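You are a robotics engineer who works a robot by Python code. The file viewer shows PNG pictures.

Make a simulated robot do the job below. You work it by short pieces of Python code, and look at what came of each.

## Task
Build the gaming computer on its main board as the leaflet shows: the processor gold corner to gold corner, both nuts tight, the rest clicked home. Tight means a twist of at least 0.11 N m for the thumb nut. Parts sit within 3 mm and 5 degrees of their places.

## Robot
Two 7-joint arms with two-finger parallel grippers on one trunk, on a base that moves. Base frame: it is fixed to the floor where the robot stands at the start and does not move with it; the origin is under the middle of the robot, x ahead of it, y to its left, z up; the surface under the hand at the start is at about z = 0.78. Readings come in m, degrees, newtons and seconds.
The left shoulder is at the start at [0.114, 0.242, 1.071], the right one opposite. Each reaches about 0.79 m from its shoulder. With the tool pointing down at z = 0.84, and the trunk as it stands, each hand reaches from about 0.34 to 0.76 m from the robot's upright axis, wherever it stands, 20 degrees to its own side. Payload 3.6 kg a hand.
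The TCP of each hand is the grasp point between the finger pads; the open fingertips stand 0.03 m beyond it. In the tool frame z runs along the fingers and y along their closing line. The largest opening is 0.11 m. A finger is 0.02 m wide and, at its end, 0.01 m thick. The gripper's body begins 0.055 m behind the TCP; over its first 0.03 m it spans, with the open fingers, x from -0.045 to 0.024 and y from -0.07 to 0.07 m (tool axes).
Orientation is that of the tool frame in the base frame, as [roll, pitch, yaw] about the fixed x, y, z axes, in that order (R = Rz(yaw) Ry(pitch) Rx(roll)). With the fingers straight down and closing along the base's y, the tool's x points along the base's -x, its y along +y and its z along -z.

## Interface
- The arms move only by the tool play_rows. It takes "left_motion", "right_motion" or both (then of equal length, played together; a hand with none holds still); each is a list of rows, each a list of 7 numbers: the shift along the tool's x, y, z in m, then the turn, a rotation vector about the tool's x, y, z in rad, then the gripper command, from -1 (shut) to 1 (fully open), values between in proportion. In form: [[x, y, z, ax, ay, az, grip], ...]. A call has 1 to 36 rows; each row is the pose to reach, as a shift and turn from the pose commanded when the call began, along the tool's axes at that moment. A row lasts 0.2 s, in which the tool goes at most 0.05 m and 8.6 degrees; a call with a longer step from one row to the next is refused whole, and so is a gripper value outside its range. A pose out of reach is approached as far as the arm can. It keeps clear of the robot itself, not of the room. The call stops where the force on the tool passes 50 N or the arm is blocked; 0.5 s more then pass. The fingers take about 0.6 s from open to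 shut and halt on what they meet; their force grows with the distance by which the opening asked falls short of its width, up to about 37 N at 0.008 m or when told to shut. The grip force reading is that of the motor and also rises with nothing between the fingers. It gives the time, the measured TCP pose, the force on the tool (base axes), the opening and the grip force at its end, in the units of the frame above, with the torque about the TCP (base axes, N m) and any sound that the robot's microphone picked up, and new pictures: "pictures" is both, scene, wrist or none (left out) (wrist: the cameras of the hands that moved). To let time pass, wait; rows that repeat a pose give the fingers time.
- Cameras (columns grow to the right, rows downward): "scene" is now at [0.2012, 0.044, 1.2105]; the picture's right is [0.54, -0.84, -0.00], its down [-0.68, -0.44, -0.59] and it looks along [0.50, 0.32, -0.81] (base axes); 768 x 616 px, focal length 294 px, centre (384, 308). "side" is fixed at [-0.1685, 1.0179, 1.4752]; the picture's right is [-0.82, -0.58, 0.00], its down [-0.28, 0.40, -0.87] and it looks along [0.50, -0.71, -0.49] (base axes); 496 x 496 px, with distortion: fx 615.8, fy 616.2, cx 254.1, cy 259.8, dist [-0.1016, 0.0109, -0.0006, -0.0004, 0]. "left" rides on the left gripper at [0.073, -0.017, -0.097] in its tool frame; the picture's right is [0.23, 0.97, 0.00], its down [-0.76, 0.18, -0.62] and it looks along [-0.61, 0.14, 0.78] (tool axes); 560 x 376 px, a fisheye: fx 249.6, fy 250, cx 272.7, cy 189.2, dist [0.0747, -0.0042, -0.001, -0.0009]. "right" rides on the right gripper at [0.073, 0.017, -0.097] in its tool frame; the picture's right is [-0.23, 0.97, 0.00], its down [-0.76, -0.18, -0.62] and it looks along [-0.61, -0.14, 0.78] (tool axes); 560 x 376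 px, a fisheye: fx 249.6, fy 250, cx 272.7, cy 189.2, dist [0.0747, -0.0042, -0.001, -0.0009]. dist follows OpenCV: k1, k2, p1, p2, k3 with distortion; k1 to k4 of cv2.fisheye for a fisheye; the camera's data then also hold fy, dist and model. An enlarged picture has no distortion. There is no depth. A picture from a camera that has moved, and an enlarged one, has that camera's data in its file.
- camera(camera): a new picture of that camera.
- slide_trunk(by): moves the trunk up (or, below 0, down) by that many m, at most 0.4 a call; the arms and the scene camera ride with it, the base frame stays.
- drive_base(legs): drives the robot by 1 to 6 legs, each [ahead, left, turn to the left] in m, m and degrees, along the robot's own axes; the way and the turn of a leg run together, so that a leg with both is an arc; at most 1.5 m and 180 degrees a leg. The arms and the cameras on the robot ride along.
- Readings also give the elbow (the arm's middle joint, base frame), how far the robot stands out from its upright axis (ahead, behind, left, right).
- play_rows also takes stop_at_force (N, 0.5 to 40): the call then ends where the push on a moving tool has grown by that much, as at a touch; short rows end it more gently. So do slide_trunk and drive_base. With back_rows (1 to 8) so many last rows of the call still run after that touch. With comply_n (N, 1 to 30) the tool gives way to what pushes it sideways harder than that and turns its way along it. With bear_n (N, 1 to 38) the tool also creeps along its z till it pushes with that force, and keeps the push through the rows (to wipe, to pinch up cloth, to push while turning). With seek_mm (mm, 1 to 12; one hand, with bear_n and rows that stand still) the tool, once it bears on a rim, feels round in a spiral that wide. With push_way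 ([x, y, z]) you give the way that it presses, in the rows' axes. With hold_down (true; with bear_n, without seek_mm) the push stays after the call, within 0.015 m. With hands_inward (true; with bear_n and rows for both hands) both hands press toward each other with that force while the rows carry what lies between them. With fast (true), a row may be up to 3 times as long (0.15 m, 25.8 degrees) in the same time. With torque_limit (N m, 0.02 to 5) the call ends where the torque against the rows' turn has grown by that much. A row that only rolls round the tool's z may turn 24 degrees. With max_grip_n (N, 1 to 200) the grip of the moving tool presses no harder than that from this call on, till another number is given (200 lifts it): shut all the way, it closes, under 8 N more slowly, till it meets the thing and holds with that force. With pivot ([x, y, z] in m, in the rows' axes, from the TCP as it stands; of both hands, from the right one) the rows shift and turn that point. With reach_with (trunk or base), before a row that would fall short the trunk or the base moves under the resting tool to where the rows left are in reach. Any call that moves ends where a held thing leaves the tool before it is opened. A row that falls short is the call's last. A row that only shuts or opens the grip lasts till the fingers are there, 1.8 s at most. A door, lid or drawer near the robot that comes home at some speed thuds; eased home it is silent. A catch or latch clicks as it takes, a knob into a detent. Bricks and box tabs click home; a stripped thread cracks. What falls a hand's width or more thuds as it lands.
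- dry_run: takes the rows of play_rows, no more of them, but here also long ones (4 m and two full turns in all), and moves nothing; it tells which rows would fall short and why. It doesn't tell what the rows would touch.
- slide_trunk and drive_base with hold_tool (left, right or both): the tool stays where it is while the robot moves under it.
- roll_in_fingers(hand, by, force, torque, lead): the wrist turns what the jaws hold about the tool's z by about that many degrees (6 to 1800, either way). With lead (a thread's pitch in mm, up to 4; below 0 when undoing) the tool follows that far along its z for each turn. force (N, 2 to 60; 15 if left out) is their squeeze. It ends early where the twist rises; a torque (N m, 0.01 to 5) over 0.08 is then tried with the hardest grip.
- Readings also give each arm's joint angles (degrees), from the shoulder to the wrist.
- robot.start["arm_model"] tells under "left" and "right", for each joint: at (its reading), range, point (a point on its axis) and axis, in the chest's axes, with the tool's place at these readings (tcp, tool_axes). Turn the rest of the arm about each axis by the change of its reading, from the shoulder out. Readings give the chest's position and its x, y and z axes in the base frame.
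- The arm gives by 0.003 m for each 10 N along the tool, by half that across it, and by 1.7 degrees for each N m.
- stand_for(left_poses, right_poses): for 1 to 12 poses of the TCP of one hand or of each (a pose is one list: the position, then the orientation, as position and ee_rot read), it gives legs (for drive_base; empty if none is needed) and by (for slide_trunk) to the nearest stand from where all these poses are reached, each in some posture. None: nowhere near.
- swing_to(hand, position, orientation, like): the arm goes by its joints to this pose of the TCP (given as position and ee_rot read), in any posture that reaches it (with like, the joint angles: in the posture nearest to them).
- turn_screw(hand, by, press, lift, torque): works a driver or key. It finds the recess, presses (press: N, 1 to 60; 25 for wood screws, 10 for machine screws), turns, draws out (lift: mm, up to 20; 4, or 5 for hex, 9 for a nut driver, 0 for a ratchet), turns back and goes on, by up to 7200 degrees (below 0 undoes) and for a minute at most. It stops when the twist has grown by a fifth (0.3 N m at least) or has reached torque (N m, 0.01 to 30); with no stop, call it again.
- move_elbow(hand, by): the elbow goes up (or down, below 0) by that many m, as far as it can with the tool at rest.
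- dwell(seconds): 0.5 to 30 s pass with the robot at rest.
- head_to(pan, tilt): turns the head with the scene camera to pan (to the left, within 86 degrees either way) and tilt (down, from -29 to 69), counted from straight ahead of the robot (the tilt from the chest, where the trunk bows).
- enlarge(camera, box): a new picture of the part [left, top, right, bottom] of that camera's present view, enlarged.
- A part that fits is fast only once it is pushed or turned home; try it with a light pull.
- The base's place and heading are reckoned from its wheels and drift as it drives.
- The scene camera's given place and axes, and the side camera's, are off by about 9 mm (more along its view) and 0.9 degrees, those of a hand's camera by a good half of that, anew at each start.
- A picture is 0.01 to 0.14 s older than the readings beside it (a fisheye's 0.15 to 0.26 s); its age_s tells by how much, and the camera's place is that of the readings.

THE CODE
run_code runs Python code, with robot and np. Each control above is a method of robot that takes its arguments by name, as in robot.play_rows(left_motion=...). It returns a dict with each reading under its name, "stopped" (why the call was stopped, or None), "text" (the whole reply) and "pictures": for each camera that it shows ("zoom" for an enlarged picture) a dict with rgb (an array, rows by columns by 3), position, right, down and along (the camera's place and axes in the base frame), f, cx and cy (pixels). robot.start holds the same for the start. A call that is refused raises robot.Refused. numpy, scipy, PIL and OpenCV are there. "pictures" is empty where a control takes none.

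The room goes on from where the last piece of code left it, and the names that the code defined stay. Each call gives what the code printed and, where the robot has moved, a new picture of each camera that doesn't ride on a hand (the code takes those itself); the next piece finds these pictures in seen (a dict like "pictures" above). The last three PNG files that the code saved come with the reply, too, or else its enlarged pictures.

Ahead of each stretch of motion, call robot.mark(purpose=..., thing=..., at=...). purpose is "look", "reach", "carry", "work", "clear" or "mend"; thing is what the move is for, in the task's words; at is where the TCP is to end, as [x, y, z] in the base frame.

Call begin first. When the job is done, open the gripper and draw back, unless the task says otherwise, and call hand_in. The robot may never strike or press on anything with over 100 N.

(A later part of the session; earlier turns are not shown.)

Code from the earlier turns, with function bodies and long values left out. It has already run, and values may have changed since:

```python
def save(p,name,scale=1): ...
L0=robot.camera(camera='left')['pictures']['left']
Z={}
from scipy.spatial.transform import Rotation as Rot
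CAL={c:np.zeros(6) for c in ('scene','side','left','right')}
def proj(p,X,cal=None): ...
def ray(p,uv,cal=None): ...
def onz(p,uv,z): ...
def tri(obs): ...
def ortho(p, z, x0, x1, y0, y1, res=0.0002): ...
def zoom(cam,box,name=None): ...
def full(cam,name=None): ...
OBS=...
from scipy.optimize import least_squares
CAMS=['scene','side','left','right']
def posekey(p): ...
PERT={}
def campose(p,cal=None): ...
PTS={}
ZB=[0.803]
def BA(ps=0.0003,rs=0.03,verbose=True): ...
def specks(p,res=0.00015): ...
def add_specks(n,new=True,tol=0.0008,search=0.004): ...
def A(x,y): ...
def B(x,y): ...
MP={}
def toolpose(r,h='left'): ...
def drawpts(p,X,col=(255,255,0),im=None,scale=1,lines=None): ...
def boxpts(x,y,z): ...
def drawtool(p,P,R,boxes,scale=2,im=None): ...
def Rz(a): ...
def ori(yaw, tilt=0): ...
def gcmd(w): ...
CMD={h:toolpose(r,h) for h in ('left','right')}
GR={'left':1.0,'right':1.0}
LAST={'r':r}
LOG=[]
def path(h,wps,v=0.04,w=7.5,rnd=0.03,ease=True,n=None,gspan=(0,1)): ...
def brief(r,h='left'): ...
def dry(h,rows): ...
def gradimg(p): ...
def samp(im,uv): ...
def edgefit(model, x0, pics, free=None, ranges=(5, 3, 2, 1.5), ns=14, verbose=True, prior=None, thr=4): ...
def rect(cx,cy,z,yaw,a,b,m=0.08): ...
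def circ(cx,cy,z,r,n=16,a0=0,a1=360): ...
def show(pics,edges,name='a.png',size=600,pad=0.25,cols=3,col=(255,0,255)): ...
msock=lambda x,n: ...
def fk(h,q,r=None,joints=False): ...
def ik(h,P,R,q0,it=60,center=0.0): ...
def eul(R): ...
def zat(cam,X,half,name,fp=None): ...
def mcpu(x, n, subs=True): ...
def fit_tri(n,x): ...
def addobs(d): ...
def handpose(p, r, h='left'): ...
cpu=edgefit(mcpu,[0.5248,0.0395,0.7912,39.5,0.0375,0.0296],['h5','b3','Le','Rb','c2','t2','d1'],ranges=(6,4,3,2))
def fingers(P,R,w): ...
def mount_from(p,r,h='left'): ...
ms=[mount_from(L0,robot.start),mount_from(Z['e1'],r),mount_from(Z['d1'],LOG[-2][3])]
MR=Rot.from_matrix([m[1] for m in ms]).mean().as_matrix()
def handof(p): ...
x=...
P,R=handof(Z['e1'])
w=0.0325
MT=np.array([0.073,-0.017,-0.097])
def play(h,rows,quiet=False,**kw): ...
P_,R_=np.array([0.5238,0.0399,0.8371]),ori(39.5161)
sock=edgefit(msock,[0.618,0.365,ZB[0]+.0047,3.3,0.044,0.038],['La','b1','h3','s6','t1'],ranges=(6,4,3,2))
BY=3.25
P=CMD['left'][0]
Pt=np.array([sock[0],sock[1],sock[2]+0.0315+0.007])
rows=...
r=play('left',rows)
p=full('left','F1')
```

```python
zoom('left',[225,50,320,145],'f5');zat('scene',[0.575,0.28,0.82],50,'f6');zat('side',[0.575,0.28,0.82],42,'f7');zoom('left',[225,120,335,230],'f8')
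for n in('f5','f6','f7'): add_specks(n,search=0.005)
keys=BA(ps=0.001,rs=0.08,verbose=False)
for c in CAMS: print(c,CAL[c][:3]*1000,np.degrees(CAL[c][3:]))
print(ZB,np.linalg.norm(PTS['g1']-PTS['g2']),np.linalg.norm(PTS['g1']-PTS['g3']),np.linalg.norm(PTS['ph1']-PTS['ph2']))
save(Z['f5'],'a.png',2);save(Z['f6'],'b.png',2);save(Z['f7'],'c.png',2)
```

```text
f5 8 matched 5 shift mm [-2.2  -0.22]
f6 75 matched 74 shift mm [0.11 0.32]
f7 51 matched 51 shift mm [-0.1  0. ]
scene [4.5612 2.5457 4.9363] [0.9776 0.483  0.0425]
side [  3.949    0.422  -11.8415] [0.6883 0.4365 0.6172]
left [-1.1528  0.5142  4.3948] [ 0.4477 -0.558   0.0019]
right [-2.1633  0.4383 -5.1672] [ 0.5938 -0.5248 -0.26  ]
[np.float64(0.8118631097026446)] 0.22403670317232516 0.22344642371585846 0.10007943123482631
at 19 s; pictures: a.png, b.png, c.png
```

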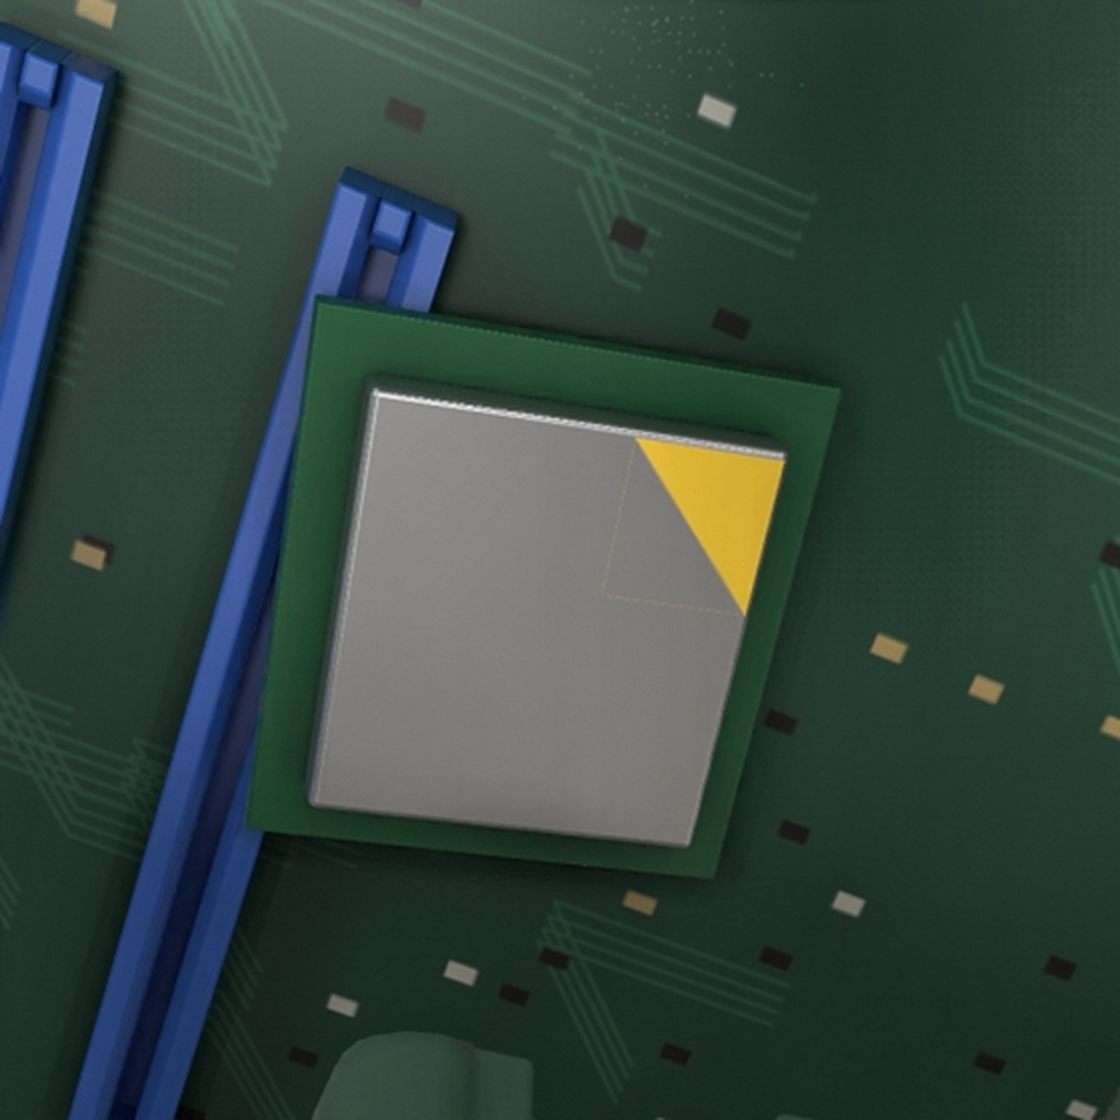

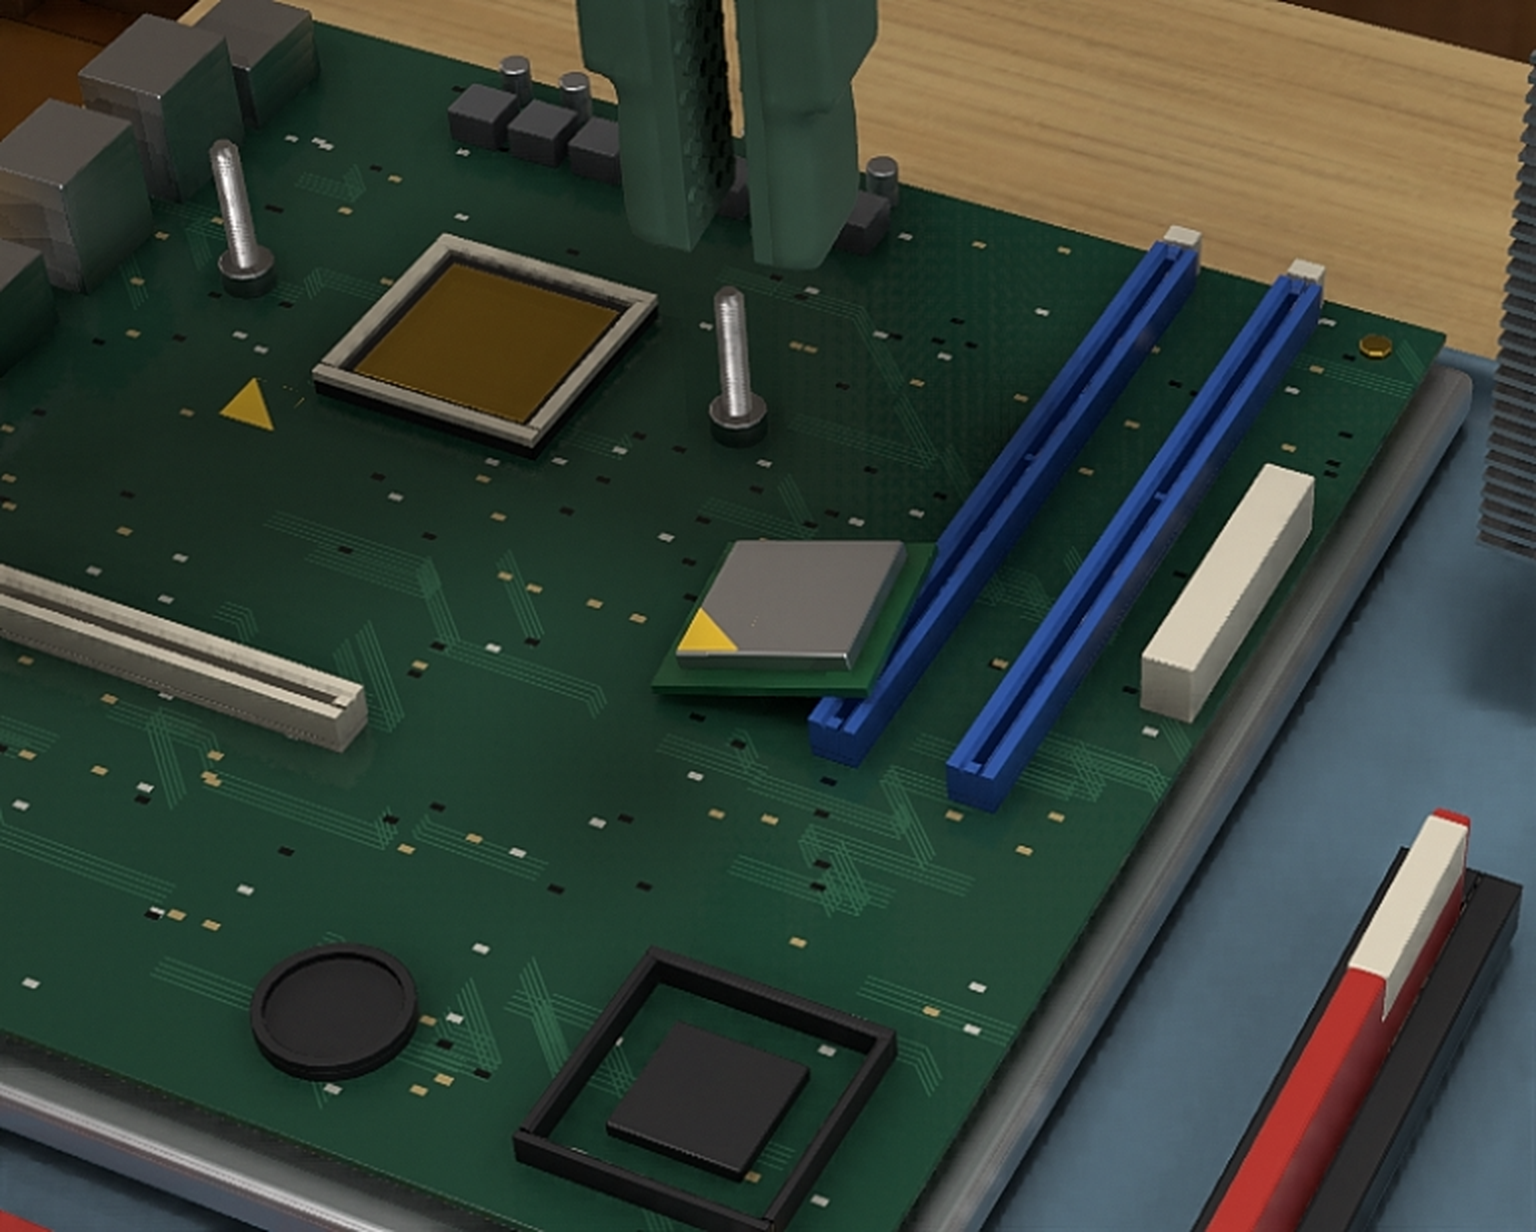

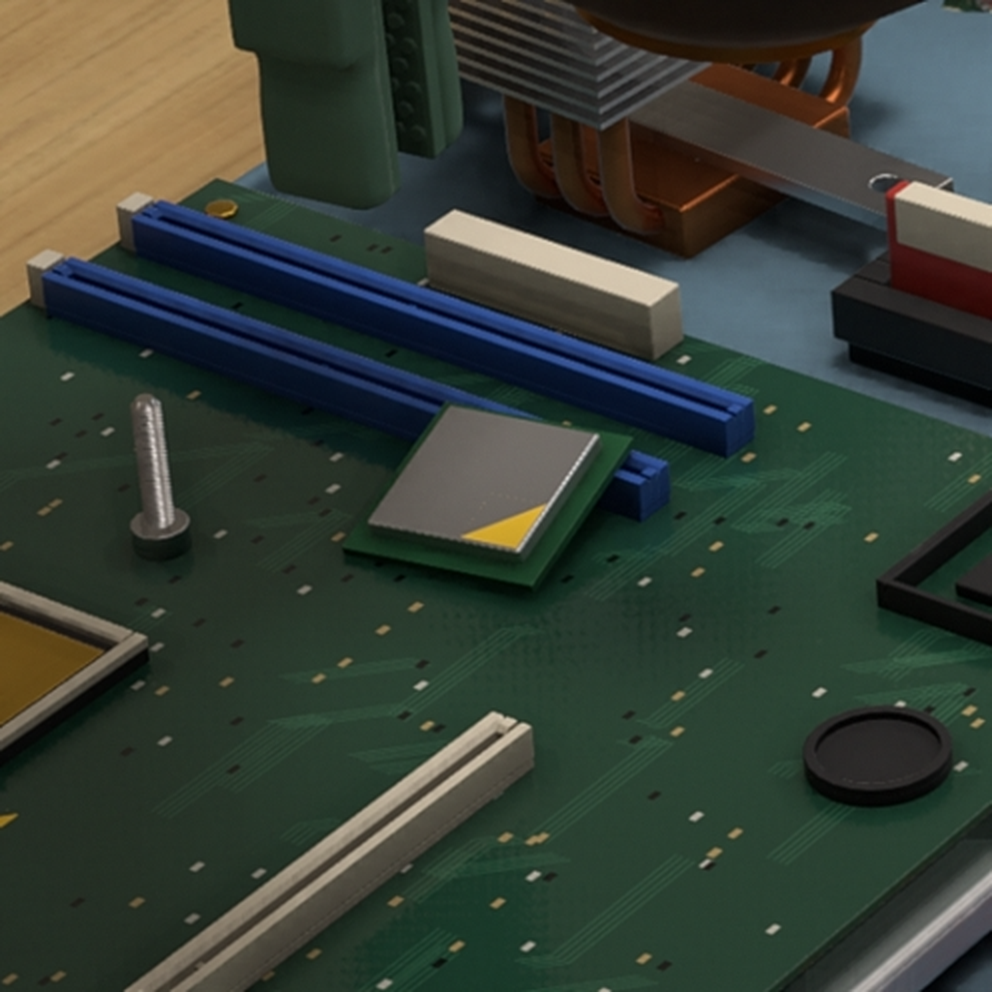

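```python
for k,o in {'nl':{'f5':A(840,388),'f6':A(652,686),'f7':A(535,586)},'nr':{'f5':A(316,302),'f6':A(868,690),'f7':A(633,436)},'fr':{'f5':A(247,829),'f6':A(938,544),'f7':A(445,404)},'fl':{'f5':A(714,879),'f7':A(343,546)},
 'slot1_nl':{'f5':A(457,222),'f6':A(809,718),'f7':A(640,487)},'slot1_nr':{'f5':A(341,181),'f6':A(858,734),'f7':A(668,463)}}.items():
    X,e=tri([(Z[n],uv) for n,uv in o.items()]);MP[k]=X;print(k,X,np.round(e*1000,1))
def T6(x): return np.array(x[:3]),Rot.from_euler('xyz',x[3:6],degrees=True).as_matrix()
def cpu6(x,n,use=range(8)):
    # origin: middle of the substrate's underside; x[6] substrate side, x[7] its thickness, x[8] lid side, x[9] lid top
    c,R=T6(x);d=R.T@(campose(Z[n])[0]-c);a=x[6]
    top=rect(0,0,x[7],0,a,a);bot=rect(0,0,0,0,a,a);vis=[d[0]>a/2,d[1]>a/2,d[0]<-a/2,d[1]<-a/2]
    E=[bot[i] if vis[i] else top[i] for i in range(4)]+rect(0,0,x[9],0,x[8],x[8])
    return [(c+R@E[i][0],c+R@E[i][1]) for i in use]
c=(MP['nl']+MP['nr']+MP['fr']+MP['fl'])/4;ex=MP['fr']+MP['fl']-MP['nr']-MP['nl'];ey=MP['nl']+MP['fl']-MP['nr']-MP['fr']
ex/=np.linalg.norm(ex);ey-=ex*(ex@ey);ey/=np.linalg.norm(ey);R=np.c_[ex,ey,np.cross(ex,ey)]
x0=list(c-R[:,2]*0.0015)+eul(R)+[0.0375,0.0015,0.0296,0.0045]
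use={'f5':[0,1,2,3,4,5,6,7],'f6':[2,3,4,5,6,7],'f7':[0,1,2,3,4,5,6,7]}
cp=edgefit(lambda x,n:cpu6(x,n,use[n]),x0,['f5','f6','f7'],ranges=(6,4,3,2))
show(['f5','f6','f7'],lambda n:cpu6(cp,n),size=650)
```

```text
nl [0.5568 0.291  0.815 ] [0.2 0.1 0.3]
nr [0.5649 0.2555 0.8234] [0.  0.2 0.2]
fr [0.6017 0.2636 0.8215] [0.1 0.1 0.1]
fl [0.5933 0.299  0.8141] [0.1 0.1]
slot1_nl [0.5577 0.2624 0.8197] [0.3 0.5 0.3]
slot1_nr [0.5585 0.2542 0.8196] [0.4 0.4 0.1]
fit [  0.5792   0.2774   0.8186 -12.7174   2.0282  12.1995   0.0376  -0.0003   0.0297   0.0033] {'f5': (111, 0.26), 'f6': (75, 0.33), 'f7': (99, 0.28)}
at 19 s; pictures: a.png
```

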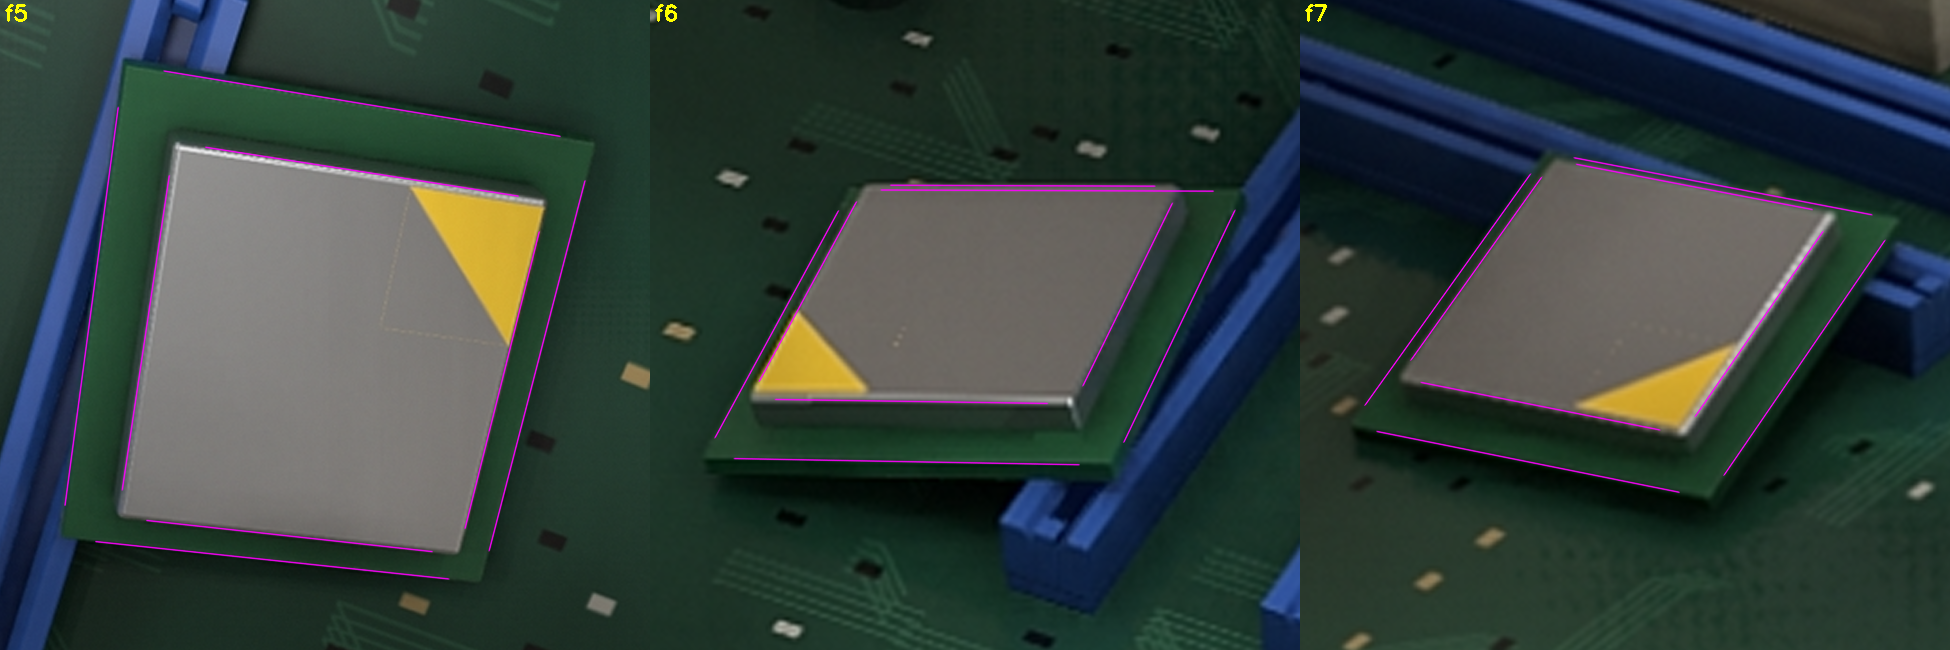

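```python
Ph,Rh=handof(Z['f2']);print(Ph,eul(Rh),toolpose(r)[0])
CMD['left']=(Ph,Rh)
cc,Rc=T6(cp);cc=cc-Rc[:,2]*0.0018   # middle of the underside
Rg=Rot.from_euler('xyz',[cp[3]+2.0,cp[4],cp[5]],degrees=True).as_matrix()@ori(-90)
tip=cc+Rc[:,1]*0.0015
Pg=tip+Rg[:,2]*(0.002-0.03)
b=Pg+boxpts((-.01,.01),(-.031,.031),(0.03,0.03))@Rg.T;print('fingertip corners above board',(b[::2,2]-ZB[0])*1000)
print('slot corner in tool',Rg.T@(MP['slot1_nl']-Pg)*1000)
Phov=Pg-Rg[:,2]*0.016
robot.mark(purpose='mend',thing='processor',at=Pg.tolist())
rows=path('left',[(Pg-Rg[:,2]*0.05,Rg,gcmd(0.043)),(Phov,)],v=0.02,rnd=0.02)
dry('left',rows);r=play('left',rows)
zoom('left',[205,80,355,200],'i1');zoom('left',[150,0,420,220],'i2');zat('scene',[0.575,0.28,0.82],50,'i3');zat('side',[0.575,0.28,0.82],42,'i4')
for n in('i1','i2','i3','i4'): add_specks(n,search=0.005)
keys=BA(ps=0.001,rs=0.08,verbose=False);print(CAL['left'][:3]*1000,ZB)
cp=edgefit(lambda x,n:cpu6(x,n,use[n]),cp,['f5','f6','f7'],ranges=(3,2))
Ph,Rh=handof(Z['i1']);print('hand-cmd',(Ph-CMD['left'][0])*1000,np.degrees(Rot.from_matrix(Rh@CMD['left'][1].T).as_rotvec()),'cpu in tool',Rh.T@(cp[:3]-Ph)*1000)
show(['i1','i3','i4'],lambda n:cpu6(cp,n)+fingers(Ph,Rh,0.043),size=650)
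```

```text
[0.5877 0.2871 0.9159] [-179.5024818264248, -0.4902629969956397, -168.92577898081404] [0.589  0.2875 0.9164]
fingertip corners above board [ 5.6107  3.4164  1.8937 -0.3006]
slot corner in tool [-11.3964 -24.2571  27.7953]
every row is in reach
t 22.6 stop: None | pos [0.5796, 0.2873, 0.8589] rot [-178.0, 10.4, 102.7] F [-1.1, 0.1, 0.3] T [0.02, 0.0, -0.01] w 0.0432 gf 0.1 q [93.3, 51.4, -77.5, 88.4, 123.6, -104.2, -8.9]
    left joints allow a turn about the tool's z of: [190.0, -210.0]
    cmd [0.5787 0.2868 0.8597] meas-cmd mm [ 0.9  0.5 -0.8] deg [0.32 0.01 0.13]
i1 11 matched 10 shift mm [-0.74  1.52]
i2 43 matched 41 shift mm [-0.78  1.54]
i3 68 matched 66 shift mm [ 0.25 -0.04]
i4 42 matched 41 shift mm [ 0.02 -0.01]
[-1.5108  0.134   3.8485] [np.float64(0.8121280751448247)]
fit [  0.579    0.2767   0.8189 -12.8376   1.8133  12.1882   0.0375  -0.0003   0.0296   0.0032] {'f5': (99, 0.24), 'f6': (82, 0.21), 'f7': (99, 0.32)}
hand-cmd [ 0.8271  0.4444 -0.8807] [0.314  0.0759 0.1041] cpu in tool [-2.7985 -1.3139 41.1768]
at 23 s; pictures: scene, side, a.png
```

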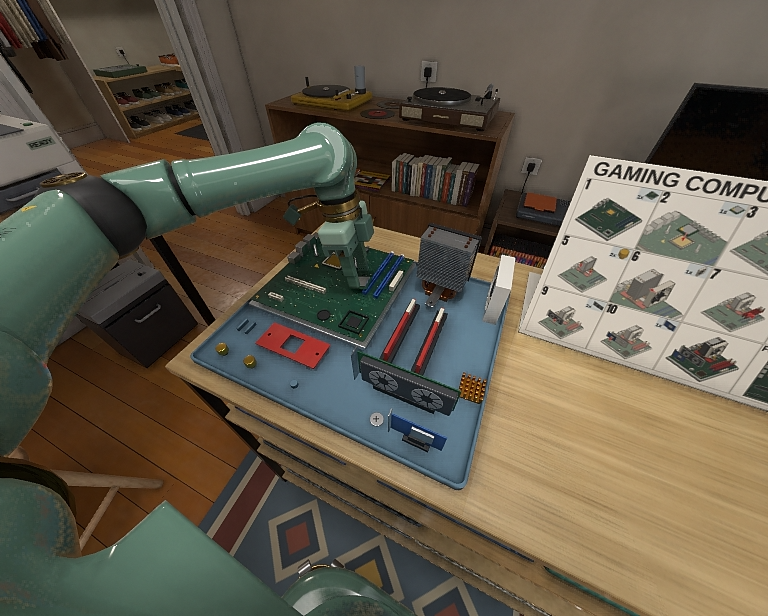

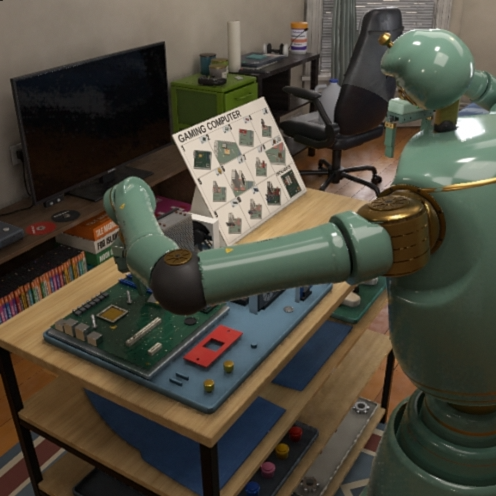

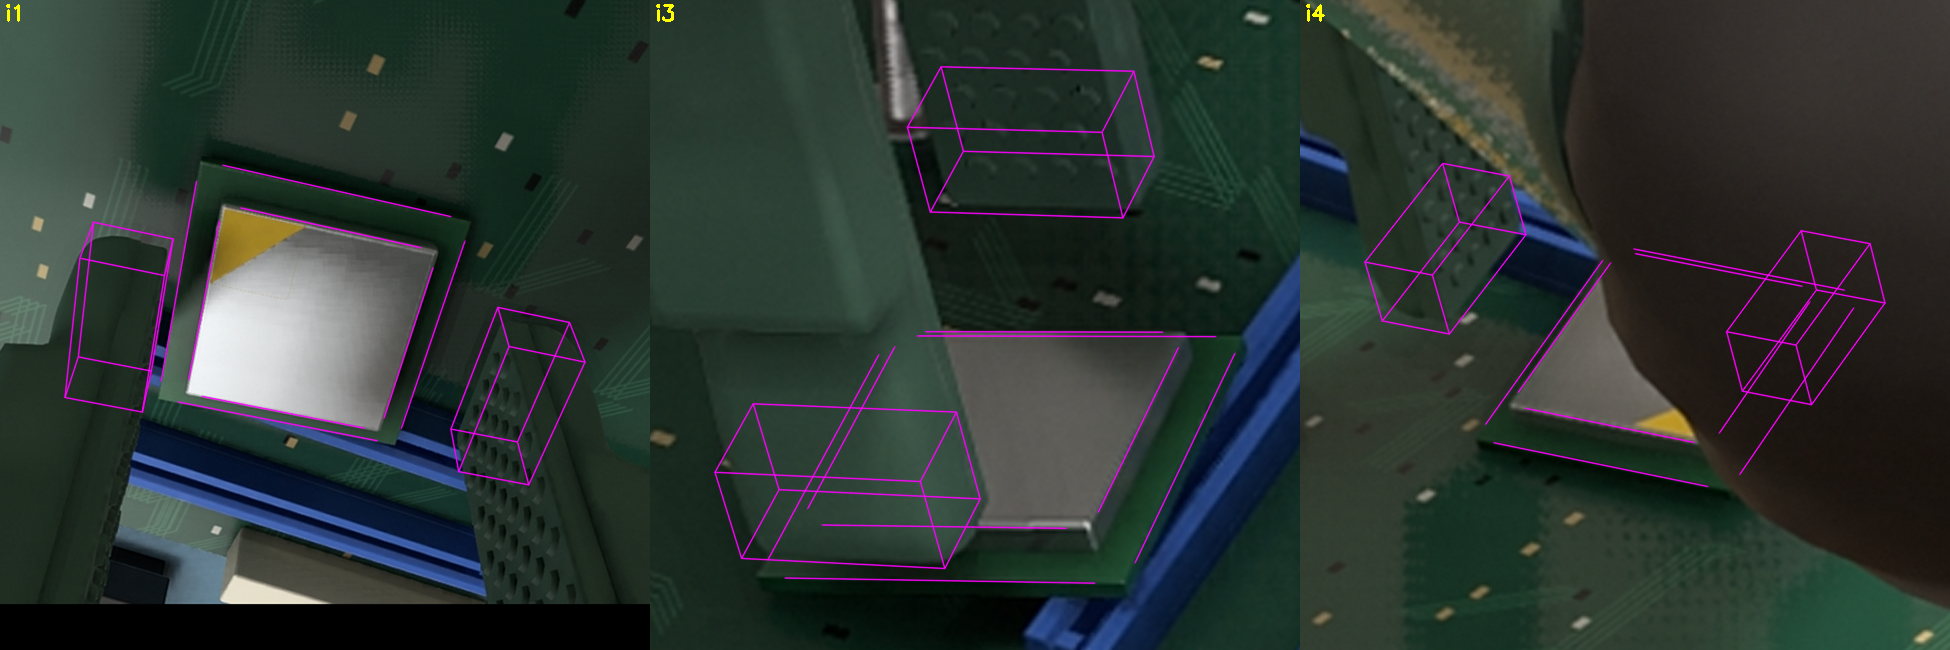

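```python
def down(dx,dy,d_fast,d_slow,g,step=0.0006,rot=(0,0,0),fast=0.005):
    n=max(1,int(np.ceil(d_fast/fast)));rows=[]
    for i in range(1,n+1):
        k=min(1,i/max(1,n-1));t=i/n;t=1-(1-t)**1.3
        rows.append([dx*k,dy*k,d_fast*t]+[a*k for a in rot]+[g])
    rows+=[[dx,dy,d_fast+step*i]+list(rot)+[g] for i in range(1,int(round(d_slow/step))+1)]
    return [[float(a) for a in x] for x in rows]
r=play('left',down(-0.0005,-0.001,0.0115,0.005,gcmd(0.043)),stop_at_force=2.5)
zoom('left',[205,80,355,200],'j1');zoom('left',[150,0,420,220],'j2');zat('scene',[0.575,0.28,0.82],50,'j3')
def localize(names,search=0.005,ps=0.0012,rs=0.1):
    # pose of these pictures (one camera, one stand) from the board's specks, the map held fixed
    for n in names: add_specks(n,search=search,new=False)
    key=posekey(Z[names[0]]);cam=Z[names[0]]['cam'];D=[]
    for n in names:
        ks=[k for k in OBS if n in OBS[k] and k in PTS]
        if ks: D.append((n,np.array([PTS[k] for k in ks]),np.array([OBS[k][n] for k in ks])))
    f=lambda x:np.concatenate([((proj(Z[n],X,CAL[cam]+x)-uv)/0.4).ravel() for n,X,uv in D]+[x/np.array([ps]*3+[np.radians(rs)]*3)])
    s=least_squares(f,np.zeros(6),loss='soft_l1',x_scale=1e-3);PERT[key]=s.x
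    print('localized',names,np.round(s.x[:3]*1000,2),np.round(np.degrees(s.x[3:]),3),'rms',round(float(np.sqrt(np.mean(f(s.x)[:-6]**2)))*0.4,2))
localize(['j1','j2']);localize(['j3'])
Ph,Rh=handof(Z['j1']);print('hand-cmd',(Ph-CMD['left'][0])*1000,'cpu in tool',Rh.T@(cp[:3]-Ph)*1000)
b=Ph+boxpts((-.01,.01),(-.031,.031),(0.03,0.03))@Rh.T;print('fingertip corners above board',(b[::2,2]-ZB[0])*1000)
show(['j1','j3'],lambda n:cpu6(cp,n)[:1]+fingers(Ph,Rh,0.043)[:1]+fingers(Ph,Rh,0.043)[12:13],size=900,pad=0.7)
```

```text
t 24.9 stop: None | pos [0.5789, 0.2822, 0.8441] rot [-178.2, 10.5, 102.8] F [0.2, 0.0, 0.9] T [0.0, -0.08, 0.03] w 0.0432 gf 0.1 q [91.5, 51.0, -77.5, 88.5, 121.4, -102.2, -9.5]
    left joints allow a turn about the tool's z of: [170.0, -190.0]
    cmd [0.5779 0.283  0.8438] meas-cmd mm [ 1.  -0.8  0.3] deg [ 0.26 -0.21  0.27]
j1 12 matched 11 shift mm [0.42 1.09]
j2 40 matched 38 shift mm [0.31 1.09]
localized ['j1', 'j2'] [ 0.9  -0.37 -0.13] [ 0.105 -0.025 -0.032] rms 0.07
j3 66 matched 63 shift mm [-0.02 -0.11]
localized ['j3'] [ 0.05  0.13 -0.05] [0.007 0.004 0.001] rms 0.04
hand-cmd [0.9139 0.3886 0.5461] cpu in tool [-1.8814 -0.3374 26.2717]
fingertip corners above board [ 5.6417  3.44    2.0373 -0.1644]
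at 25 s; pictures: scene, side, a.png
```

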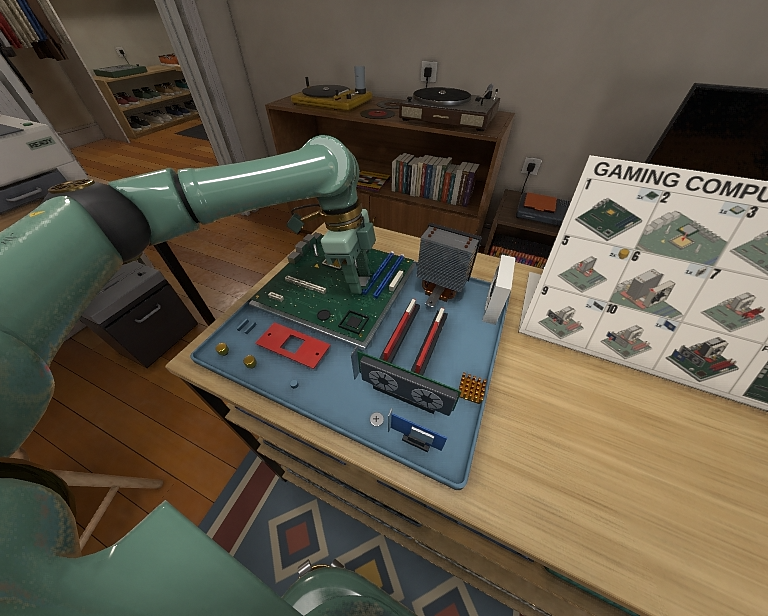

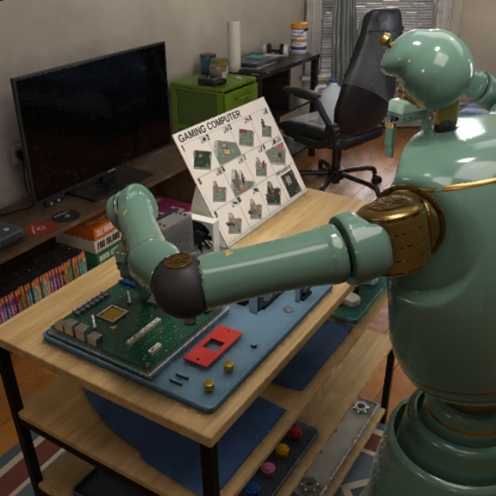

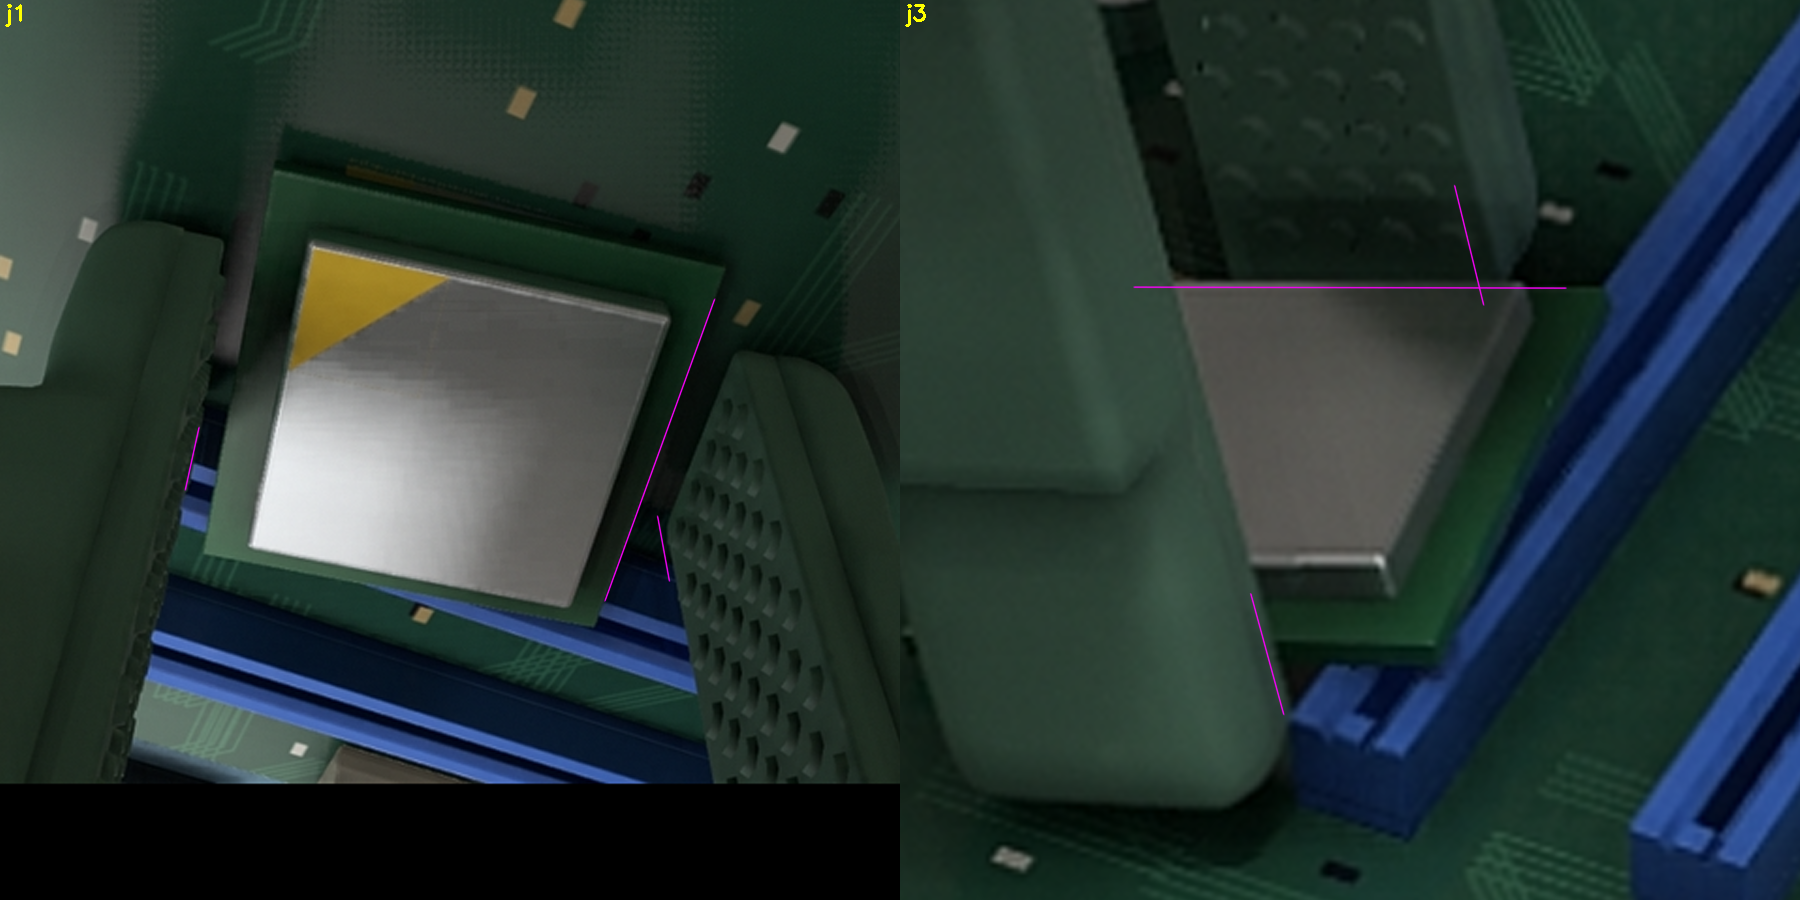

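```python
r=play('left',[[0,0,-0.0002,0,0,0,-1]],max_grip_n=10)
zoom('left',[205,80,355,200],'k1');zoom('left',[150,0,420,220],'k2');zat('scene',[0.575,0.28,0.82],50,'k3')
localize(['k1','k2']);localize(['k3'])
use['k1']=[0,1,2,3,4,5,6,7];use['k3']=[3,4,7,6]
def cput(x,n,use=range(8)):
    # origin: middle of the substrate's top face
    c,R=T6(x);E=rect(0,0,0,0,.0375,.0375)+rect(0,0,0.0035,0,.0296,.0296)
    return [(c+R@E[i][0],c+R@E[i][1]) for i in use]
x0=np.array(cp[:6]);x0[2]-=0.0003
ck=edgefit(lambda x,n:cput(x,n,use[n]),x0,['k1','k3'],ranges=(8,5,3,2),prior={3:1.0,4:1.0})
Ph,Rh=handof(Z['k1']);c_,R_=T6(ck);HT=Rh.T@(c_-Ph);HR=Rh.T@R_;print('in hand',HT*1000,eul(HR))
show(['k1','k3'],lambda n:cput(ck,n),size=800,pad=0.5)
```

```text
t 25.9 stop: None | pos [0.579, 0.2825, 0.844] rot [-178.0, 10.5, 102.8] F [-0.1, 0.6, 2.0] T [0.02, 0.02, -0.03] w 0.037 gf 9.7 q [91.5, 51.0, -77.5, 88.4, 121.5, -102.2, -9.6]
    left joints allow a turn about the tool's z of: [170.0, -190.0]
    cmd [0.5779 0.283  0.844 ] meas-cmd mm [ 1.1 -0.5 -0. ] deg [ 0.22 -0.02  0.23]
k1 13 matched 11 shift mm [0.27 1.1 ]
k2 39 matched 37 shift mm [0.21 1.08]
localized ['k1', 'k2'] [ 0.71 -0.42 -0.18] [ 0.105 -0.005  0.003] rms 0.08
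k3 67 matched 65 shift mm [ 0.1  -0.09]
localized ['k3'] [ 0.16 -0.01  0.03] [ 0.002 -0.003  0.002] rms 0.05
fit [  0.5797   0.2769   0.8186 -12.7341   2.1714  12.3018] {'k1': (102, 0.2), 'k3': (34, 0.33)}
in hand [-2.083   0.4654 26.5207] [177.66620094942314, -0.15235907268911464, 90.03185497368702]
at 26 s; pictures: scene, side, a.png
```

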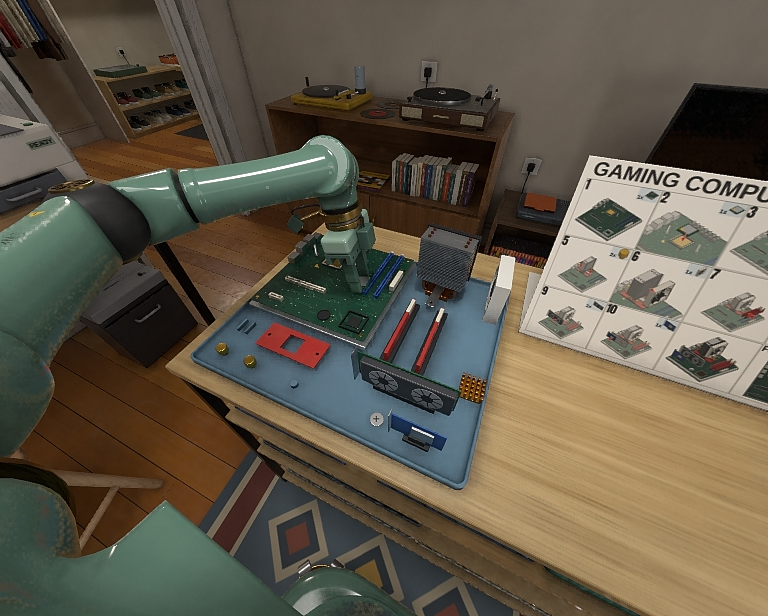

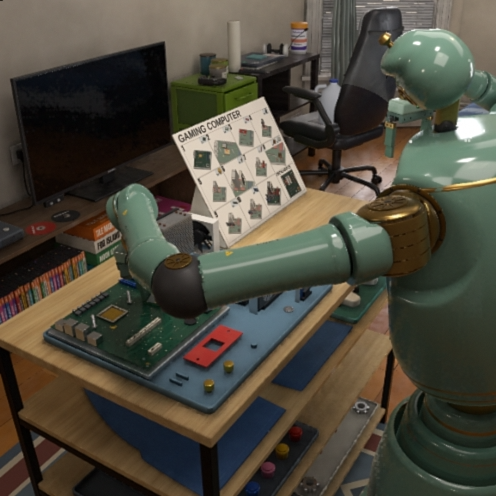

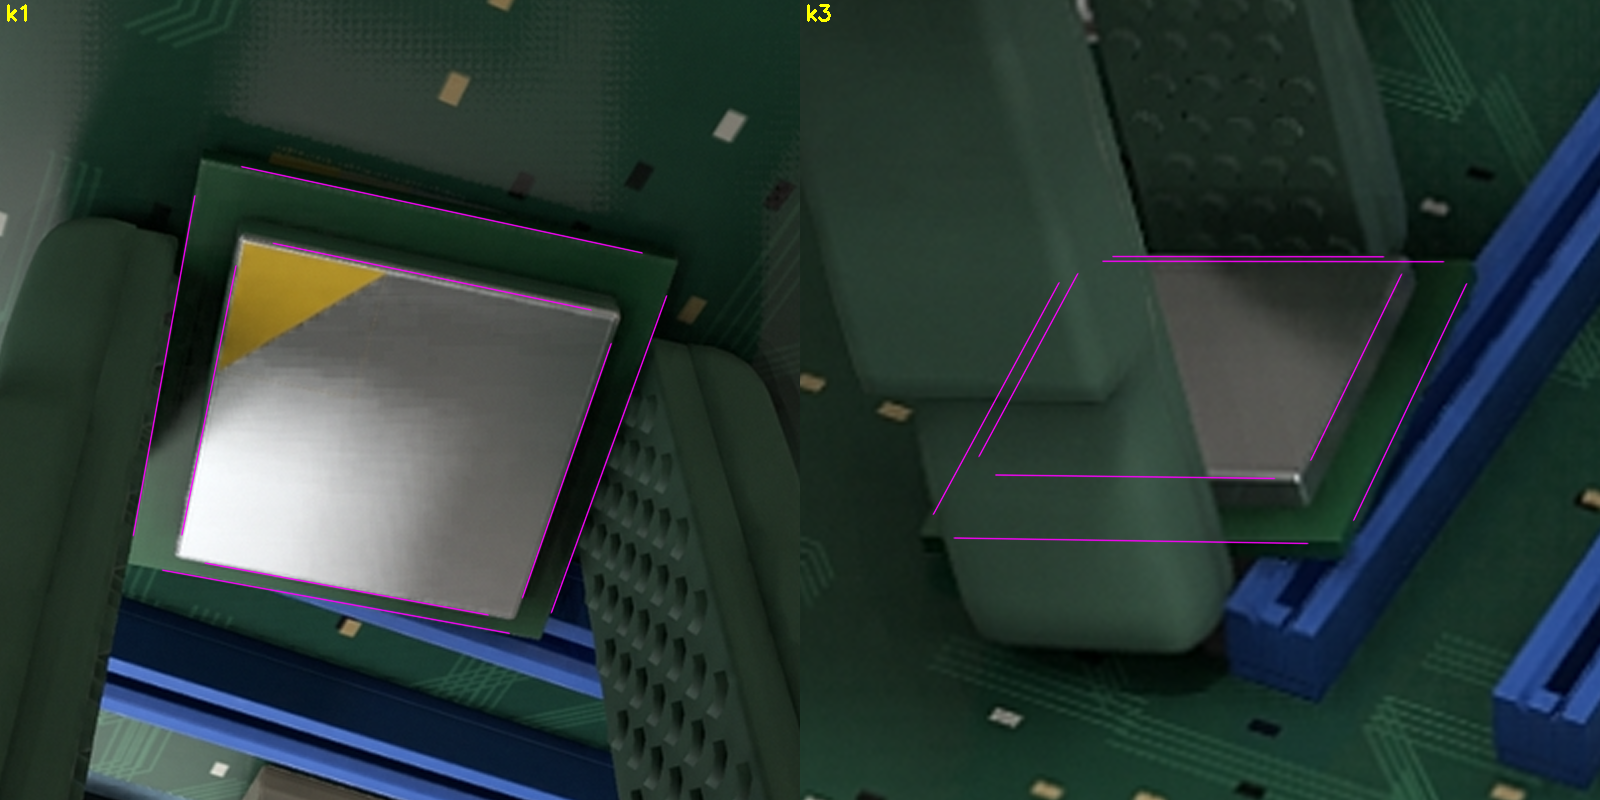

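```python
sock=edgefit(msock,[0.6185,0.364,ZB[0]+.0047,3.3,0.044,0.038],['La','b1','h3','s6','t1','f3','f4','f6'],ranges=(4,3,2))
BY=float(np.degrees(np.arctan2(*(PTS['g3']-PTS['g1'])[[1,0]]))+np.degrees(np.arctan2(*(PTS['g2']-PTS['g1'])[[1,0]]))-90)/2;print('BY',BY)
def hand_for(c,Ro): 
    R=Ro@HR.T;return np.array(c,float)-R@HT,R
CMD['left']=(Ph,Rh)
tgt=hand_for([sock[0],sock[1],sock[2]+0.0015+0.007],Rz(BY))
robot.mark(purpose='mend',thing='processor',at=tgt[0].tolist())
wps=[hand_for(c_+np.array([0,0.001,0.009]),R_),hand_for([0.573,0.325,0.829],Rz(BY)),hand_for([0.578,0.362,0.829],Rz(BY)),tgt]
rows=path('left',wps,v=0.016,w=5,rnd=0.015);print(len(rows))
r=play('left',rows)
zoom('left',[205,80,355,200],'m1');zoom('left',[150,0,420,220],'m2');zat('scene',[sock[0],sock[1],0.82],50,'m3');zat('side',[sock[0],sock[1],0.82],42,'m4')
localize(['m1','m2']);localize(['m3']);localize(['m4'])
Ph,Rh=handof(Z['m1']);print('hand-cmd',(Ph-CMD['left'][0])*1000)
x0=list(Ph+Rh@HT)+eul(Rh@HR);print(np.array(x0))
show(['m1','m3','m4'],lambda n:cput(x0,n)+msock(sock,n)[:4],size=660,pad=0.3)
```

```text
fit [0.6183 0.3631 0.8169 3.1965 0.0441 0.0385] {'La': (112, 0.18), 'b1': (112, 0.22), 'h3': (112, 0.21), 's6': (112, 0.37), 't1': (112, 0.22), 'f3': (111, 0.26), 'f4': (112, 0.4), 'f6': (112, 0.27)}
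BY 3.1816350571715475
11
t 28.4 stop: None | pos [0.6175, 0.3648, 0.8517] rot [179.8, -2.0, 93.2] F [-0.1, -0.1, 0.0] T [0.0, -0.01, 0.0] w 0.037 gf 9.8 q [95.4, 47.6, -79.9, 73.3, 117.4, -111.8, -25.2]
    left joints allow a turn about the tool's z of: [150.0, -220.0]
    cmd [0.6177 0.364  0.852 ] meas-cmd mm [-0.2  0.8 -0.3] deg [-0.33 -0.06 -0.02]
m1 10 matched 10 shift mm [-3.41  1.8 ]
m2 34 matched 32 shift mm [-2.98  2.01]
localized ['m1', 'm2'] [-2.24 -2.44 -0.46] [ 0.048 -0.098 -0.182] rms 0.09
m3 68 matched 68 shift mm [-0.01 -0.15]
localized ['m3'] [ 0.12  0.1  -0.03] [0.004 0.    0.002] rms 0.05
m4 42 matched 41 shift mm [-0.07  0.  ]
localized ['m4'] [ 0.63 -0.19 -0.77] [0.003 0.002 0.03 ] rms 0.06
hand-cmd [-4.1601  0.2519 -0.558 ]
[ 0.614   0.3633  0.8249 -0.1316  0.2039  3.3055]
at 28 s; pictures: scene, side, a.png
```

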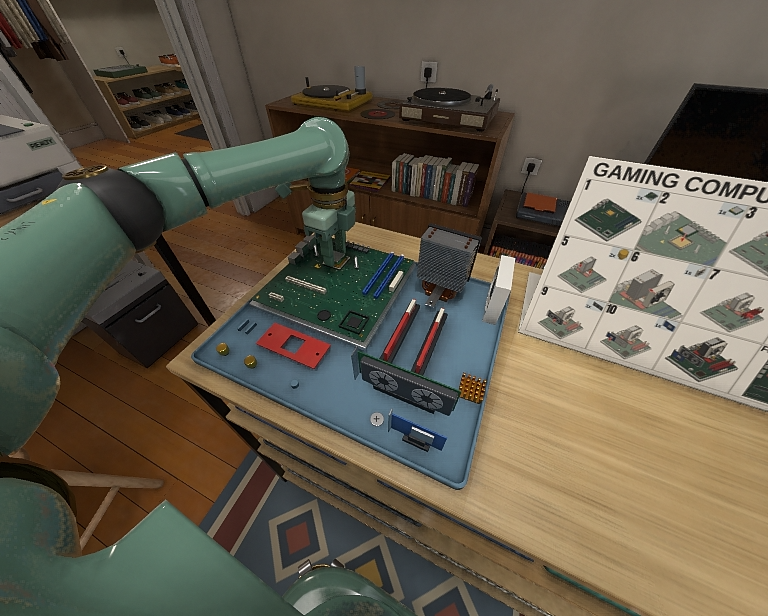

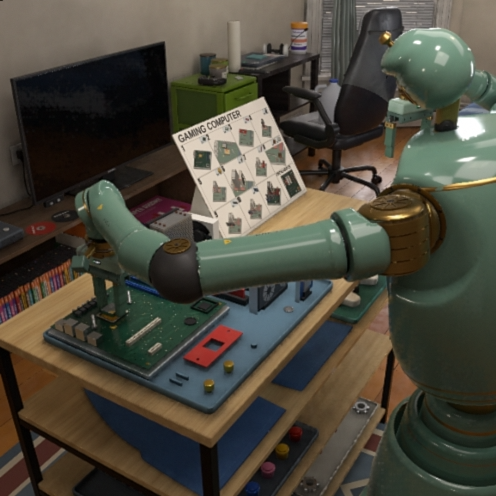

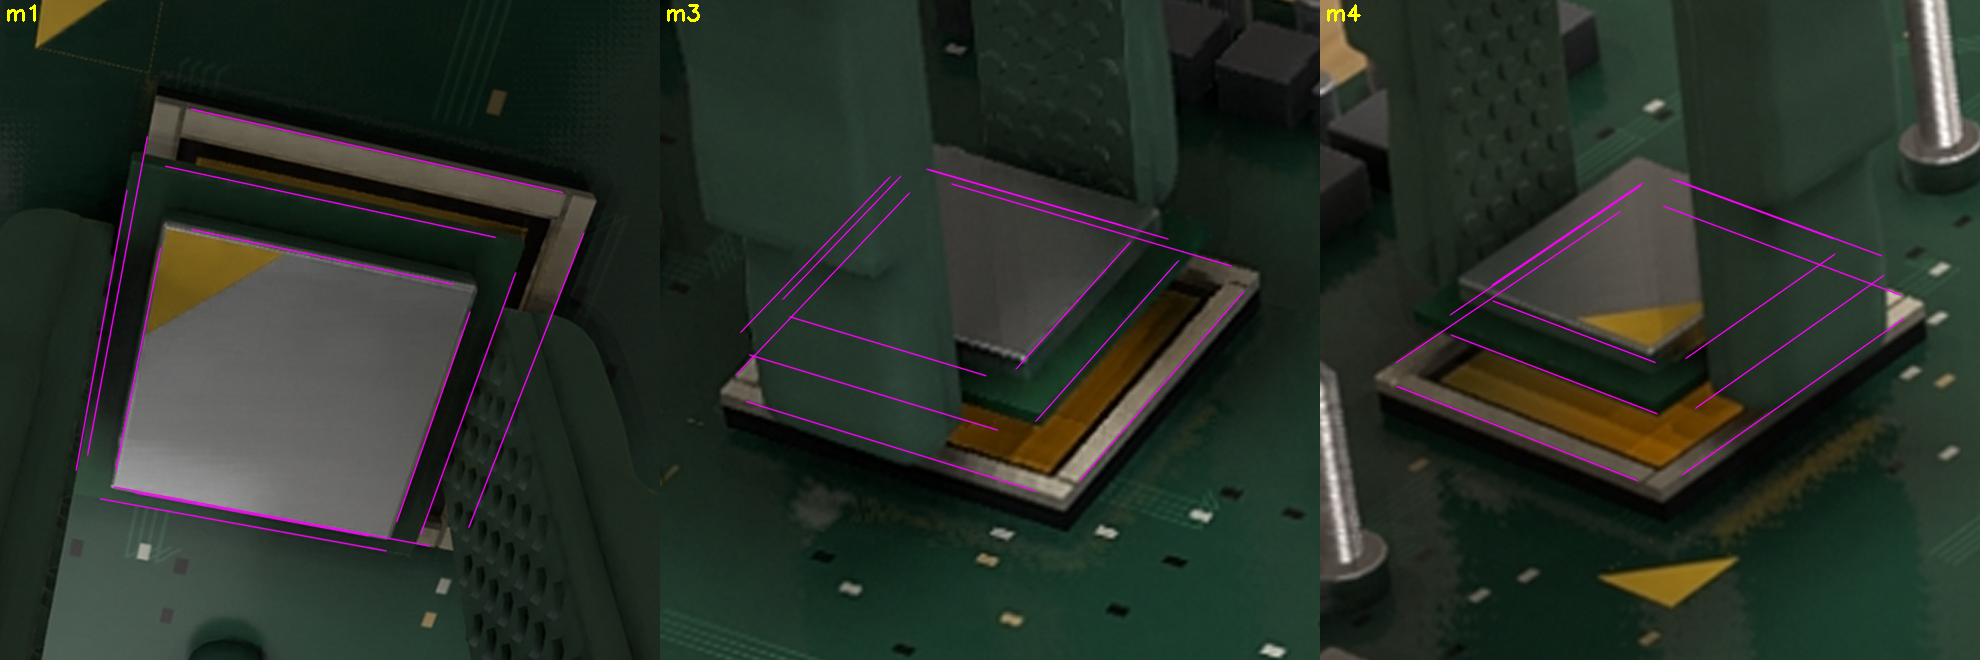

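```python
import time
zoom('left',[205,80,355,200],'m5');print(Z['m5']['position'],Z['m1']['position'],Z['m5']['age_s'],np.abs(Z['m5']['rgb'].astype(float)-Z['m1']['rgb']).mean())
time.sleep(0.6)
rr=robot.enlarge(camera='left',box=[205,80,355,200]);print(rr['text']);q=rr['pictures']['zoom'];print(q['position'],np.abs(q['rgb'].astype(float)-Z['m1']['rgb']).mean())
```

```text
[0.5954 0.4309 0.9523] [0.5954 0.4309 0.9523] 0.236 2.035986394557823
3.46 times; it has an f, cx and cy of its own
[0.5954 0.4309 0.9523] 7.417061011904762
at 28 s; pictures: 129_zoom.png, 130_zoom.png
```

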